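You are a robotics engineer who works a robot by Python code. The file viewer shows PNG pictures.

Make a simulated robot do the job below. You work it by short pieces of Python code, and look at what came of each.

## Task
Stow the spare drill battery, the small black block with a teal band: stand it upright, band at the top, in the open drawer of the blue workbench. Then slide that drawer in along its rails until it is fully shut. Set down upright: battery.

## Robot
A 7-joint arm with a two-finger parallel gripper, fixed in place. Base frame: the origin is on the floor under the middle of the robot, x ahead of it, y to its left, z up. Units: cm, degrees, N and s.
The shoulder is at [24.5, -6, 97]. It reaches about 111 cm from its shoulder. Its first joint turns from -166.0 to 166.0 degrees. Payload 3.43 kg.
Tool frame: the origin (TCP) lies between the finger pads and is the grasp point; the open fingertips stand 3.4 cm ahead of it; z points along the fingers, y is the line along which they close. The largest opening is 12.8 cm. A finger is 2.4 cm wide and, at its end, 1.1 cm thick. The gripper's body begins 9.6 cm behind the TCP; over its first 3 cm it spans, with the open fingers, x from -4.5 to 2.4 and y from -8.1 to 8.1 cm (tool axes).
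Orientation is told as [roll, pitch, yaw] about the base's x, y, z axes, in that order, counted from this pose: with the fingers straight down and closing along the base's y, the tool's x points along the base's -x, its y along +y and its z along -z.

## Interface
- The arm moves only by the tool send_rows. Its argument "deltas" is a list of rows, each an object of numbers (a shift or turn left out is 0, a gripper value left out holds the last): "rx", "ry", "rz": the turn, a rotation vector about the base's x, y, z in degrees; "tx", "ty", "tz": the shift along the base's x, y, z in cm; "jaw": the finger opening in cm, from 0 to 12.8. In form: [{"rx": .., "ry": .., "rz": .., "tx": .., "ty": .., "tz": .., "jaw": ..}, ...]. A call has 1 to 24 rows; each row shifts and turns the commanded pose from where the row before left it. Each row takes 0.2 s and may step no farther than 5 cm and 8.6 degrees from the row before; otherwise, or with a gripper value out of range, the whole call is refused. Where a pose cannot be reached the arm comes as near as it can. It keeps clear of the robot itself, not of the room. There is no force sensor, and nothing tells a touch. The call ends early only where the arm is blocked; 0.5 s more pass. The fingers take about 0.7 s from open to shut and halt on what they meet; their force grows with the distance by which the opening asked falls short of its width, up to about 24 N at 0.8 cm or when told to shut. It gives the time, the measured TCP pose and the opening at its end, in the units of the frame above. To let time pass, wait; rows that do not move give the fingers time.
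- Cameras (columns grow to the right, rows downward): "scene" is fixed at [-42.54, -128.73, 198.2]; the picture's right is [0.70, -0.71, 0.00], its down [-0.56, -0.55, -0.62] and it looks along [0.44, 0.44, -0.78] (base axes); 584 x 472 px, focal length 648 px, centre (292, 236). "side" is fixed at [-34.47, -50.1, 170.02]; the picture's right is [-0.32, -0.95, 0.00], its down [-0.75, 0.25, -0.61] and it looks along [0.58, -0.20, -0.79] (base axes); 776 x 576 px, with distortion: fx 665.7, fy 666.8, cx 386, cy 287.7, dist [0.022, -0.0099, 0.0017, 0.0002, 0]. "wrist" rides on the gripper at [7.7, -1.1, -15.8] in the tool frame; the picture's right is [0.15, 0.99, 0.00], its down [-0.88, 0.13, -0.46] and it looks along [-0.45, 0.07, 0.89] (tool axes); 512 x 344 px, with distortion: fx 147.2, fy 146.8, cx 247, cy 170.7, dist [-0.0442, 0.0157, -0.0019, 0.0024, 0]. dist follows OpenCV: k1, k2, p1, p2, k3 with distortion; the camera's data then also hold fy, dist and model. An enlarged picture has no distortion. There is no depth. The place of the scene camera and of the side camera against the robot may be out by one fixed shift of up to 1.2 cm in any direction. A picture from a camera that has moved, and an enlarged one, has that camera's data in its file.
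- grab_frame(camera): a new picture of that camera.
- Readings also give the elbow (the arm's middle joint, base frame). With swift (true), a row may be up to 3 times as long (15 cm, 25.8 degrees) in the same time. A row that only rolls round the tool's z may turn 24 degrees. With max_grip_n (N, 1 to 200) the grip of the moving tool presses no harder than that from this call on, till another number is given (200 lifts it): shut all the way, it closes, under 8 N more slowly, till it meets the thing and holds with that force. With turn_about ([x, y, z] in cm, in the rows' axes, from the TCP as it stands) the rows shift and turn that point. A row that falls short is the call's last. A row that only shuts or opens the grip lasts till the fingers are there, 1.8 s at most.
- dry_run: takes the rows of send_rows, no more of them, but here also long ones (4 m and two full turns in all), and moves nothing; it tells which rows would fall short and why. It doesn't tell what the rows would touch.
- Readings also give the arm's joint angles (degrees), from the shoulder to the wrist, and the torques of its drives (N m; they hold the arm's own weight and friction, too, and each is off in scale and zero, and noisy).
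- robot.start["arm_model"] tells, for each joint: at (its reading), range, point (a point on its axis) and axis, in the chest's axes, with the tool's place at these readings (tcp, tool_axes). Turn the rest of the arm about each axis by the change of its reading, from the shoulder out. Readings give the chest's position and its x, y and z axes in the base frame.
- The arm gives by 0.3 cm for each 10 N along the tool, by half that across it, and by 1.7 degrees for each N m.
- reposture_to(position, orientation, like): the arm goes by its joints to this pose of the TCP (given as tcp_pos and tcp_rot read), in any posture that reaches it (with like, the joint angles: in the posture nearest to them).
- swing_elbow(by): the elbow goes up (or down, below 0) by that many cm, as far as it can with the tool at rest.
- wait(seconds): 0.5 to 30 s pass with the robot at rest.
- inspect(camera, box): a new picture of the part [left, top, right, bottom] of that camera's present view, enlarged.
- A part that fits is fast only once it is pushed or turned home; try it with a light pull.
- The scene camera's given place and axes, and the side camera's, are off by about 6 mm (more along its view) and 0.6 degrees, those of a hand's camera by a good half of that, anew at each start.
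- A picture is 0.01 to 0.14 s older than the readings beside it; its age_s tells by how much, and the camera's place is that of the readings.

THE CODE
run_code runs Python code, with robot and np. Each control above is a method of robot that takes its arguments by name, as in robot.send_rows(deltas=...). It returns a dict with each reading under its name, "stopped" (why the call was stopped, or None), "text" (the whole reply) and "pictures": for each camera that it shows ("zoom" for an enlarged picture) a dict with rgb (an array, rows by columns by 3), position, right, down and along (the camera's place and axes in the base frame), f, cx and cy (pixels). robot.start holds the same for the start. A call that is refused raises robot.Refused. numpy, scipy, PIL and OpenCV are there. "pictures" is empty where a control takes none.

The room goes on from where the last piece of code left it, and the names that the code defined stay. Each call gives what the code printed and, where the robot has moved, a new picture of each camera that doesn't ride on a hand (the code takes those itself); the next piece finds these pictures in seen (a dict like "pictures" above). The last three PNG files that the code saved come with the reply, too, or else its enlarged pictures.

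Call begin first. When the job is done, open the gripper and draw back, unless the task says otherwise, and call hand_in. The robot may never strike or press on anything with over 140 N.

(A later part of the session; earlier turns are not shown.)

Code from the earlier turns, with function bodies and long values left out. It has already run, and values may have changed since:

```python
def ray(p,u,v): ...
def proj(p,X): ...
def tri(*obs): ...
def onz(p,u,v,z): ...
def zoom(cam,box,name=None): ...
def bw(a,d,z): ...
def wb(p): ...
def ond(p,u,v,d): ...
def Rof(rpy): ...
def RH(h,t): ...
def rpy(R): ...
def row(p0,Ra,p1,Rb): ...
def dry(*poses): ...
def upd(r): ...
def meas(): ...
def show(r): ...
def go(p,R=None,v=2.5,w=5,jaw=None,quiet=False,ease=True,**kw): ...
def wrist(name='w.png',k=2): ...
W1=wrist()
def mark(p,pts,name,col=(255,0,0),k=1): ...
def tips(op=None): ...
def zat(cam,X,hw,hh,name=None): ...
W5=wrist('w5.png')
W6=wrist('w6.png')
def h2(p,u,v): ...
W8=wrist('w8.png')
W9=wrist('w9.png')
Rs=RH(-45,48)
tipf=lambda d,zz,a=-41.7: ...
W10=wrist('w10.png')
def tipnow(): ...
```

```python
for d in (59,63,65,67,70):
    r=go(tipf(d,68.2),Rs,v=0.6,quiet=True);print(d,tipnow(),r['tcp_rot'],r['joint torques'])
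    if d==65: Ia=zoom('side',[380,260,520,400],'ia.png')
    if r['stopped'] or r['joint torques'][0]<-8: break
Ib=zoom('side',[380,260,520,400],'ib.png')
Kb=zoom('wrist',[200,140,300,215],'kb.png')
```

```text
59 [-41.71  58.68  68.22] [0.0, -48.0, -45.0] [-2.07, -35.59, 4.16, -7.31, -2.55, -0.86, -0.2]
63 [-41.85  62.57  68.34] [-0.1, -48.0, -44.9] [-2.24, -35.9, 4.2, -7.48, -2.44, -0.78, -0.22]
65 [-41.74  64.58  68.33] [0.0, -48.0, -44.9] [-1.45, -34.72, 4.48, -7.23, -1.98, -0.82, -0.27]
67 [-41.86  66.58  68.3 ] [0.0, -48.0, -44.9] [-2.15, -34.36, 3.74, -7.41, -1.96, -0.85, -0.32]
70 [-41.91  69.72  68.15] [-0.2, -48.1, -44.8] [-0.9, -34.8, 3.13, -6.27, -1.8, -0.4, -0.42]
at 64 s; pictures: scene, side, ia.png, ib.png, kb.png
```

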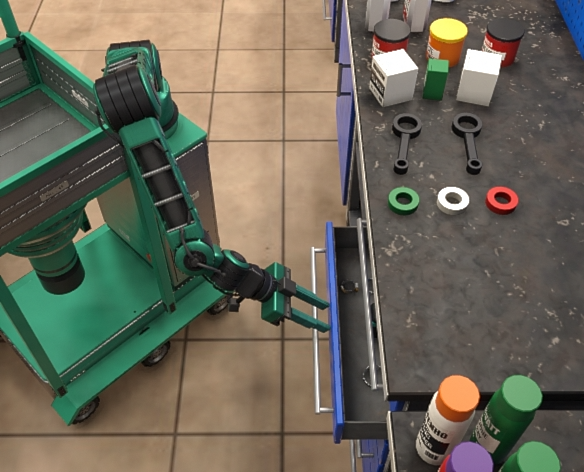

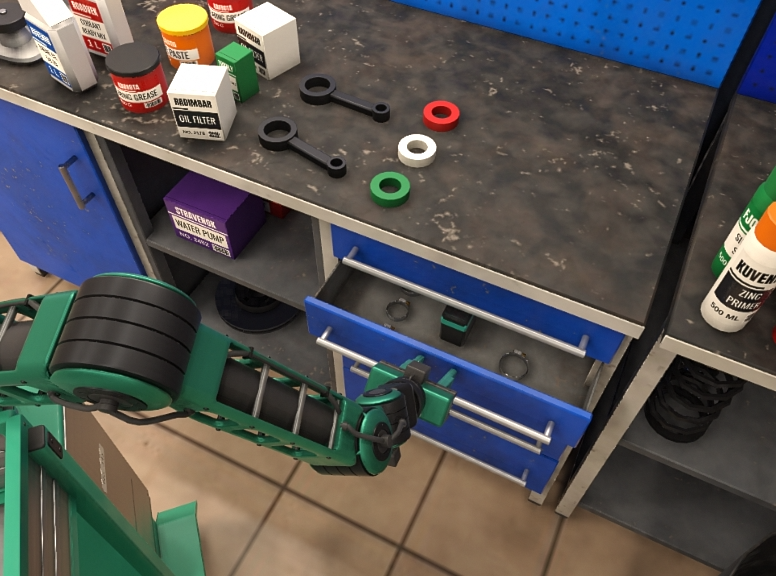

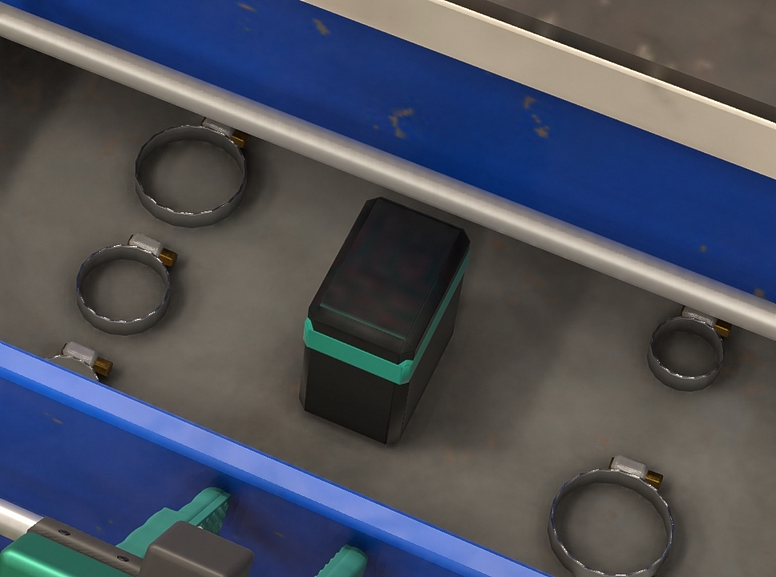

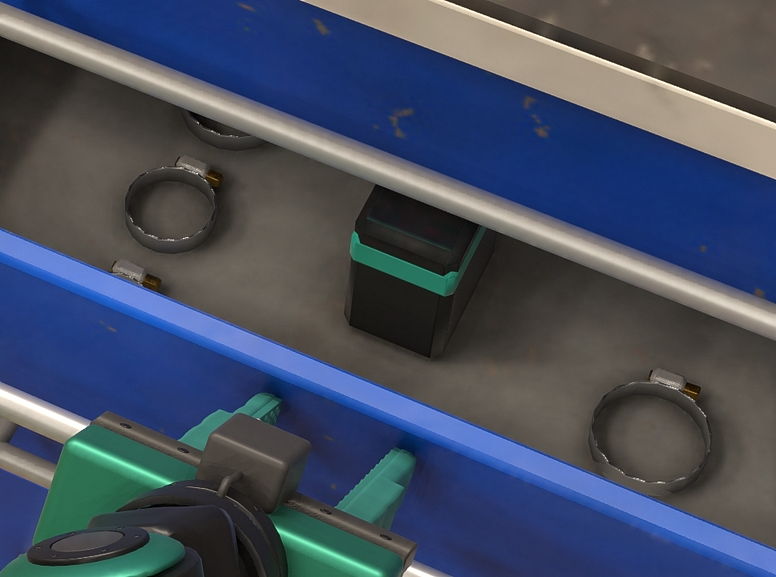

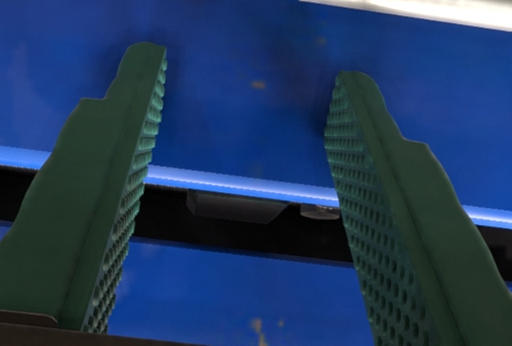

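```python
for d in (73,76,79):
    r=go(tipf(d,68.2),Rs,v=0.6,quiet=True);print(d,tipnow(),r['tcp_rot'],r['joint torques'])
    if d==73: Ia=zoom('side',[380,260,520,400],'ia.png')
    if r['stopped'] or r['joint torques'][0]<-8: break
Ib=zoom('side',[500,300,650,430],'ib.png')
H=zoom('scene',[290,260,400,350],'h.png')
```

```text
73 [-41.86  72.43  68.08] [0.0, -48.0, -45.0] [-1.96, -36.93, 5.14, -8.21, -2.34, -1.06, -0.19]
76 [-41.89  75.41  68.15] [-0.1, -47.9, -44.9] [-1.11, -37.75, 5.24, -9.0, -2.21, -1.13, -0.33]
79 [-41.79  78.38  68.21] [-0.1, -48.0, -45.0] [-2.39, -37.85, 5.28, -7.84, -2.18, -0.84, -0.26]
at 70 s; pictures: scene, side, ia.png, ib.png, h.png
```

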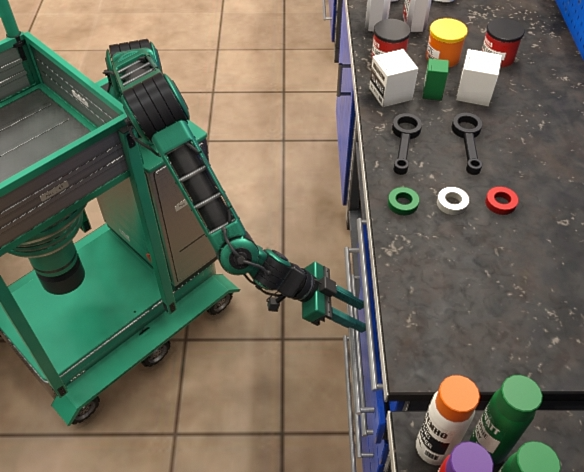

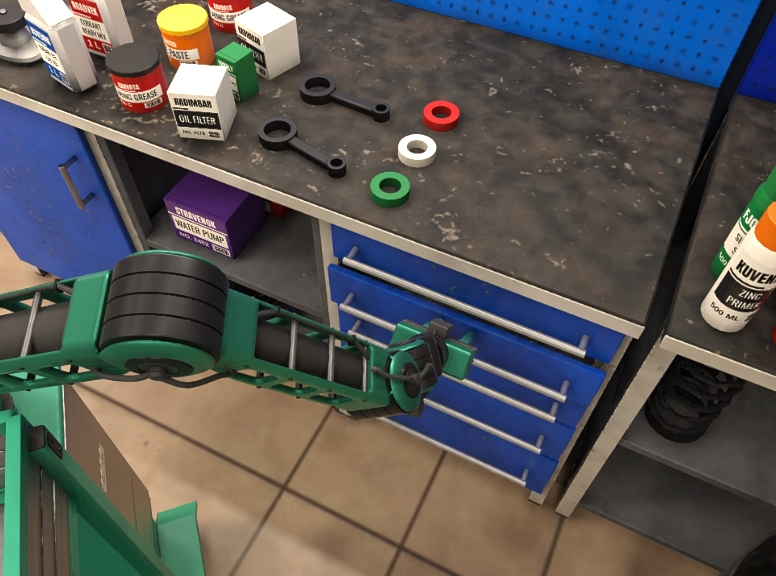

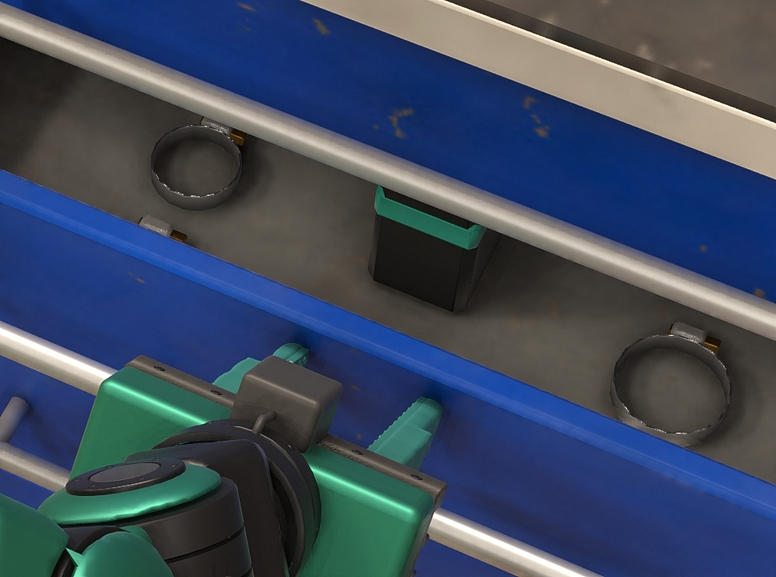

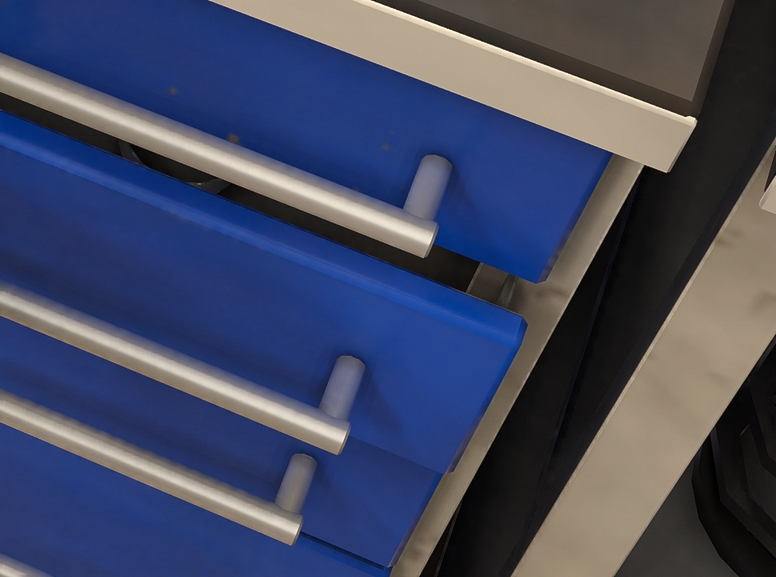

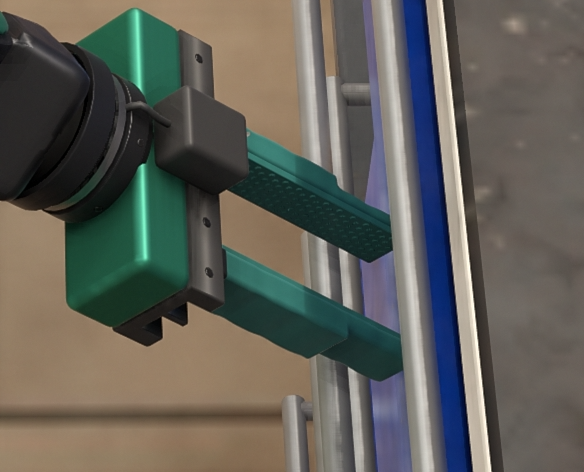

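```python
r=go(tipf(80.2,68.2),Rs,v=0.5,quiet=True);print(tipnow(),r['joint torques'])
for d in np.arange(80.5,83.0,0.3):
    r=go(tipf(d,68.2),Rs,v=0.5,quiet=True);print(round(d,1),tipnow(),r['tcp_rot'],r['joint torques'])
    if r['stopped'] or r['joint torques'][0]<-8: break
Ib=zoom('side',[500,300,650,430],'ib.png')
H=zoom('scene',[290,260,400,350],'h.png')
```

```text
[-41.83  79.9   68.13] [-2.36, -38.24, 5.53, -8.6, -2.16, -1.04, -0.31]
80.5 [-41.81  80.15  68.12] [0.0, -48.0, -45.0] [-1.45, -38.21, 5.42, -8.09, -2.02, -1.06, -0.25]
80.8 [-41.64  80.66  68.48] [0.0, -48.0, -44.9] [0.56, -37.83, 3.38, -8.11, -1.39, -0.67, -0.29]
81.1 [-41.79  80.69  68.15] [-0.1, -48.1, -45.1] [-0.12, -38.26, 3.57, -7.72, -1.64, -0.64, -0.33]
81.4 [-41.78  80.69  68.15] [-0.1, -47.9, -44.9] [-3.46, -39.03, 5.85, -9.19, -2.3, -1.34, -0.13]
81.7 [-41.77  80.69  68.17] [0.0, -47.8, -45.0] [-5.93, -39.8, 8.35, -10.6, -2.86, -2.3, -0.06]
82.0 [-41.77  80.69  68.16] [0.0, -47.6, -44.9] [-8.62, -38.16, 9.68, -12.1, -3.0, -3.14, -0.1]
at 74 s; pictures: scene, side, ib.png, h.png
```

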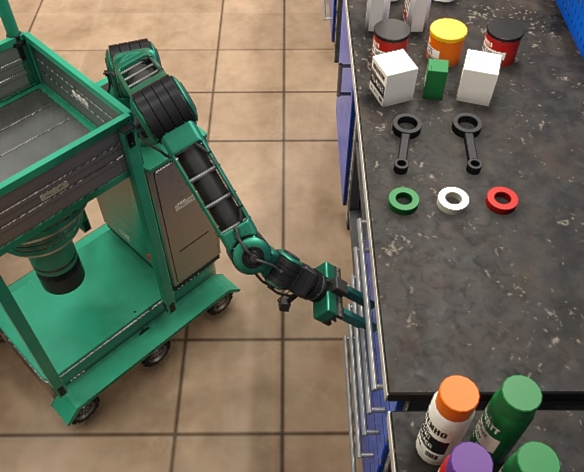

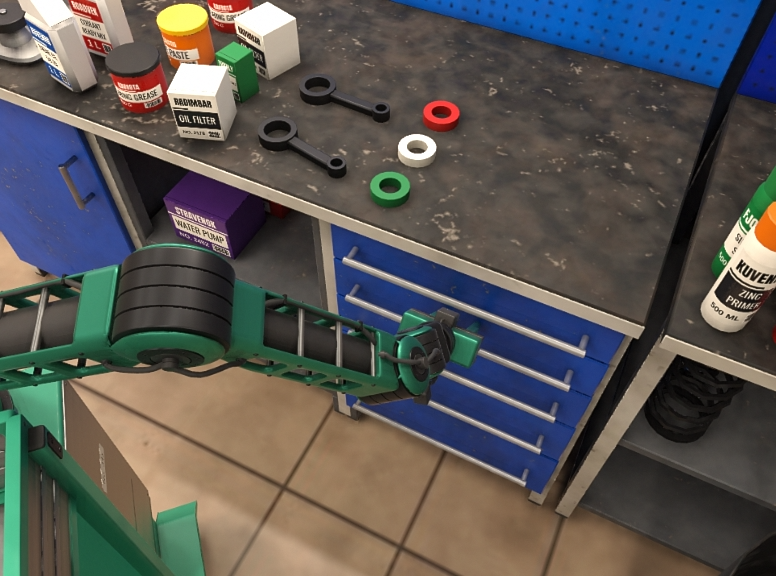

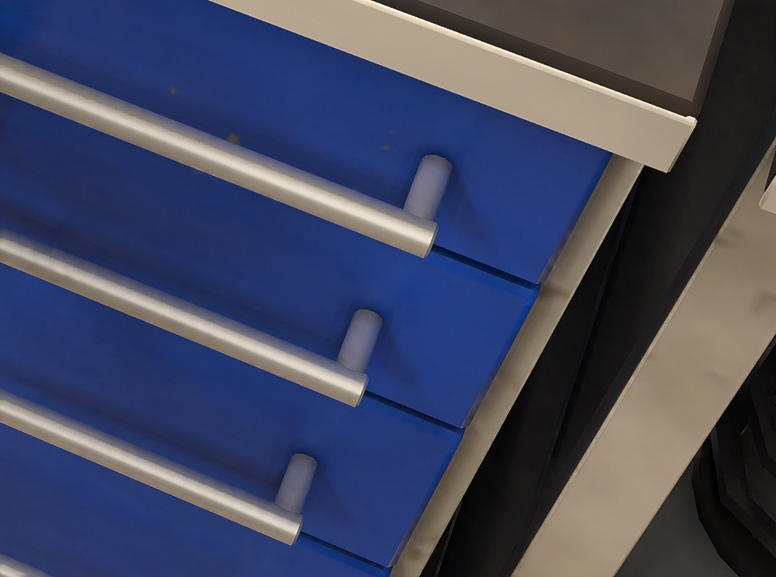

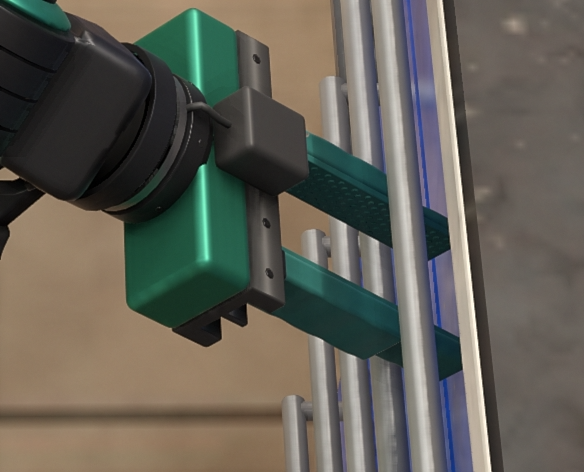

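```python
go(tipf(80.4,68.3),Rs,v=0.6,quiet=True)
go(tipf(74,72.5),Rs,v=1.2,quiet=True)
go(tipf(60,84),RH(-45,40),v=2,jaw=12.8)
r=upd(robot.wait(seconds=2))
Ib=zoom('side',[500,300,650,430],'ib.png')
Wf=wrist('wf.png')
H=zoom('scene',[310,340,420,470],'h.png')
```

```text
t 80.2 stopped None pos [10.69, -69.96, 86.44] bench [-41.91  57.03  86.44] rot [0.0, -40.2, -45.2] open 12.81
  q [130.8, 36.5, 12.4, 103.0, -36.1, 25.4, -55.6] tau [-0.32, -29.85, 2.03, -8.9, -1.34, -0.55, -0.42] elbow [5.12, -29.74, 131.61]
  err [-0.46  0.17  0.16] [-0.14 -0.14 -0.2 ]
at 82 s; pictures: scene, side, ib.png, wf.png, h.png
```

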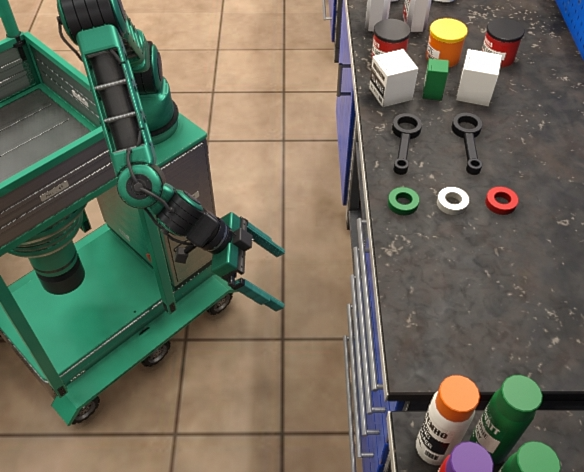

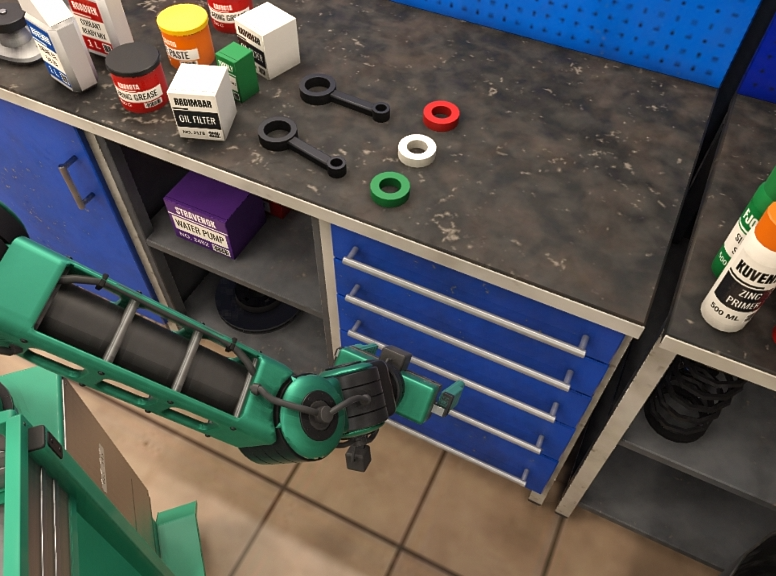

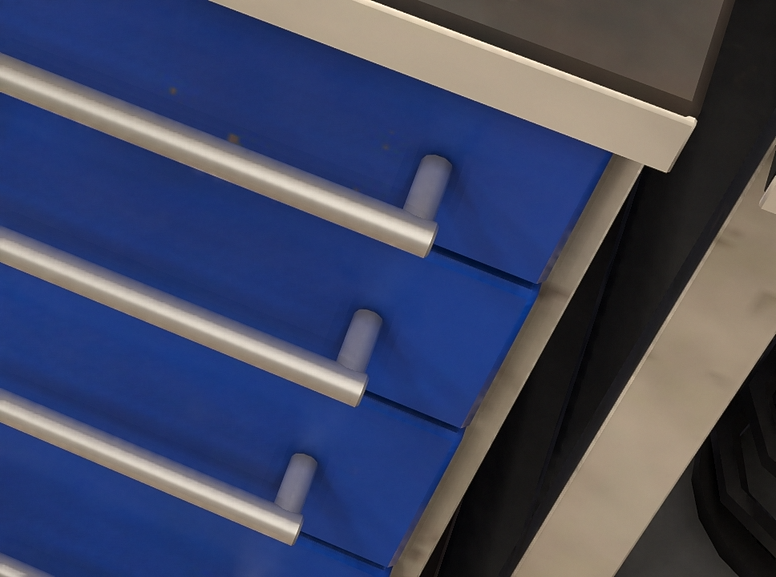

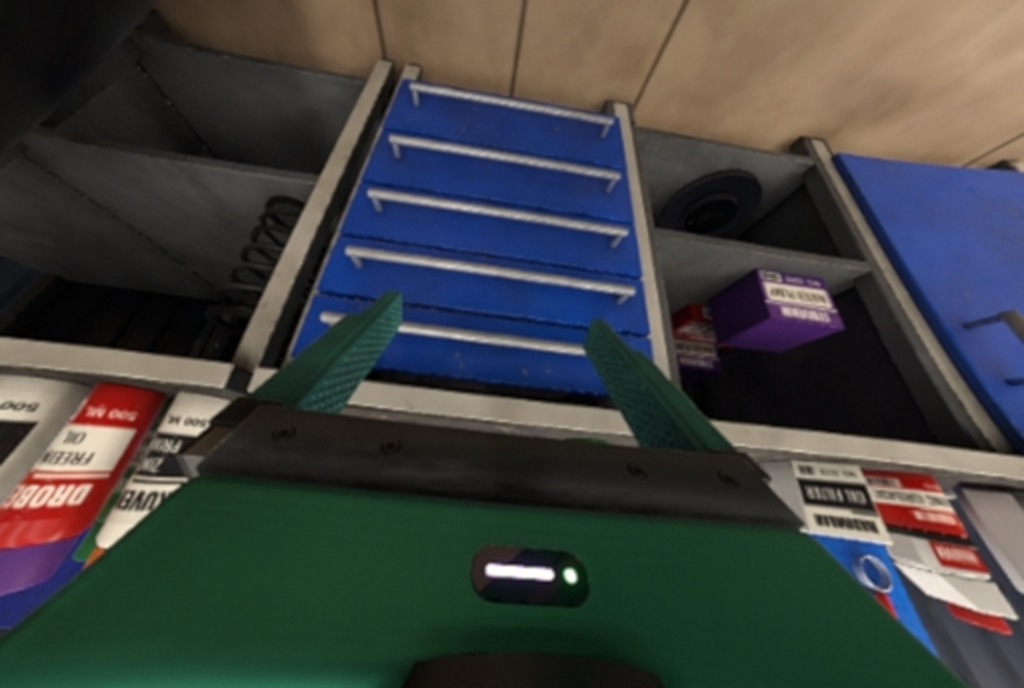

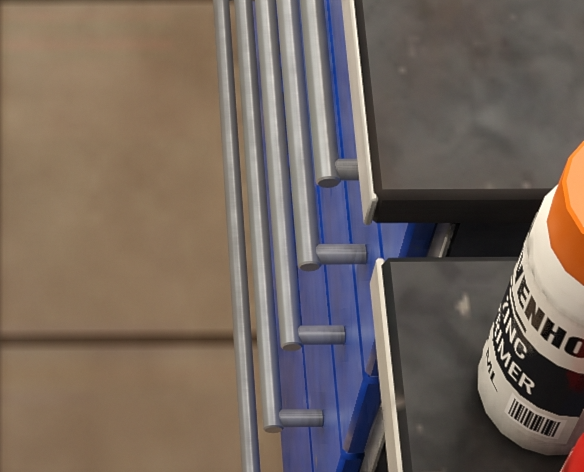

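Request:
hand_in()

```text
Handed in.
```

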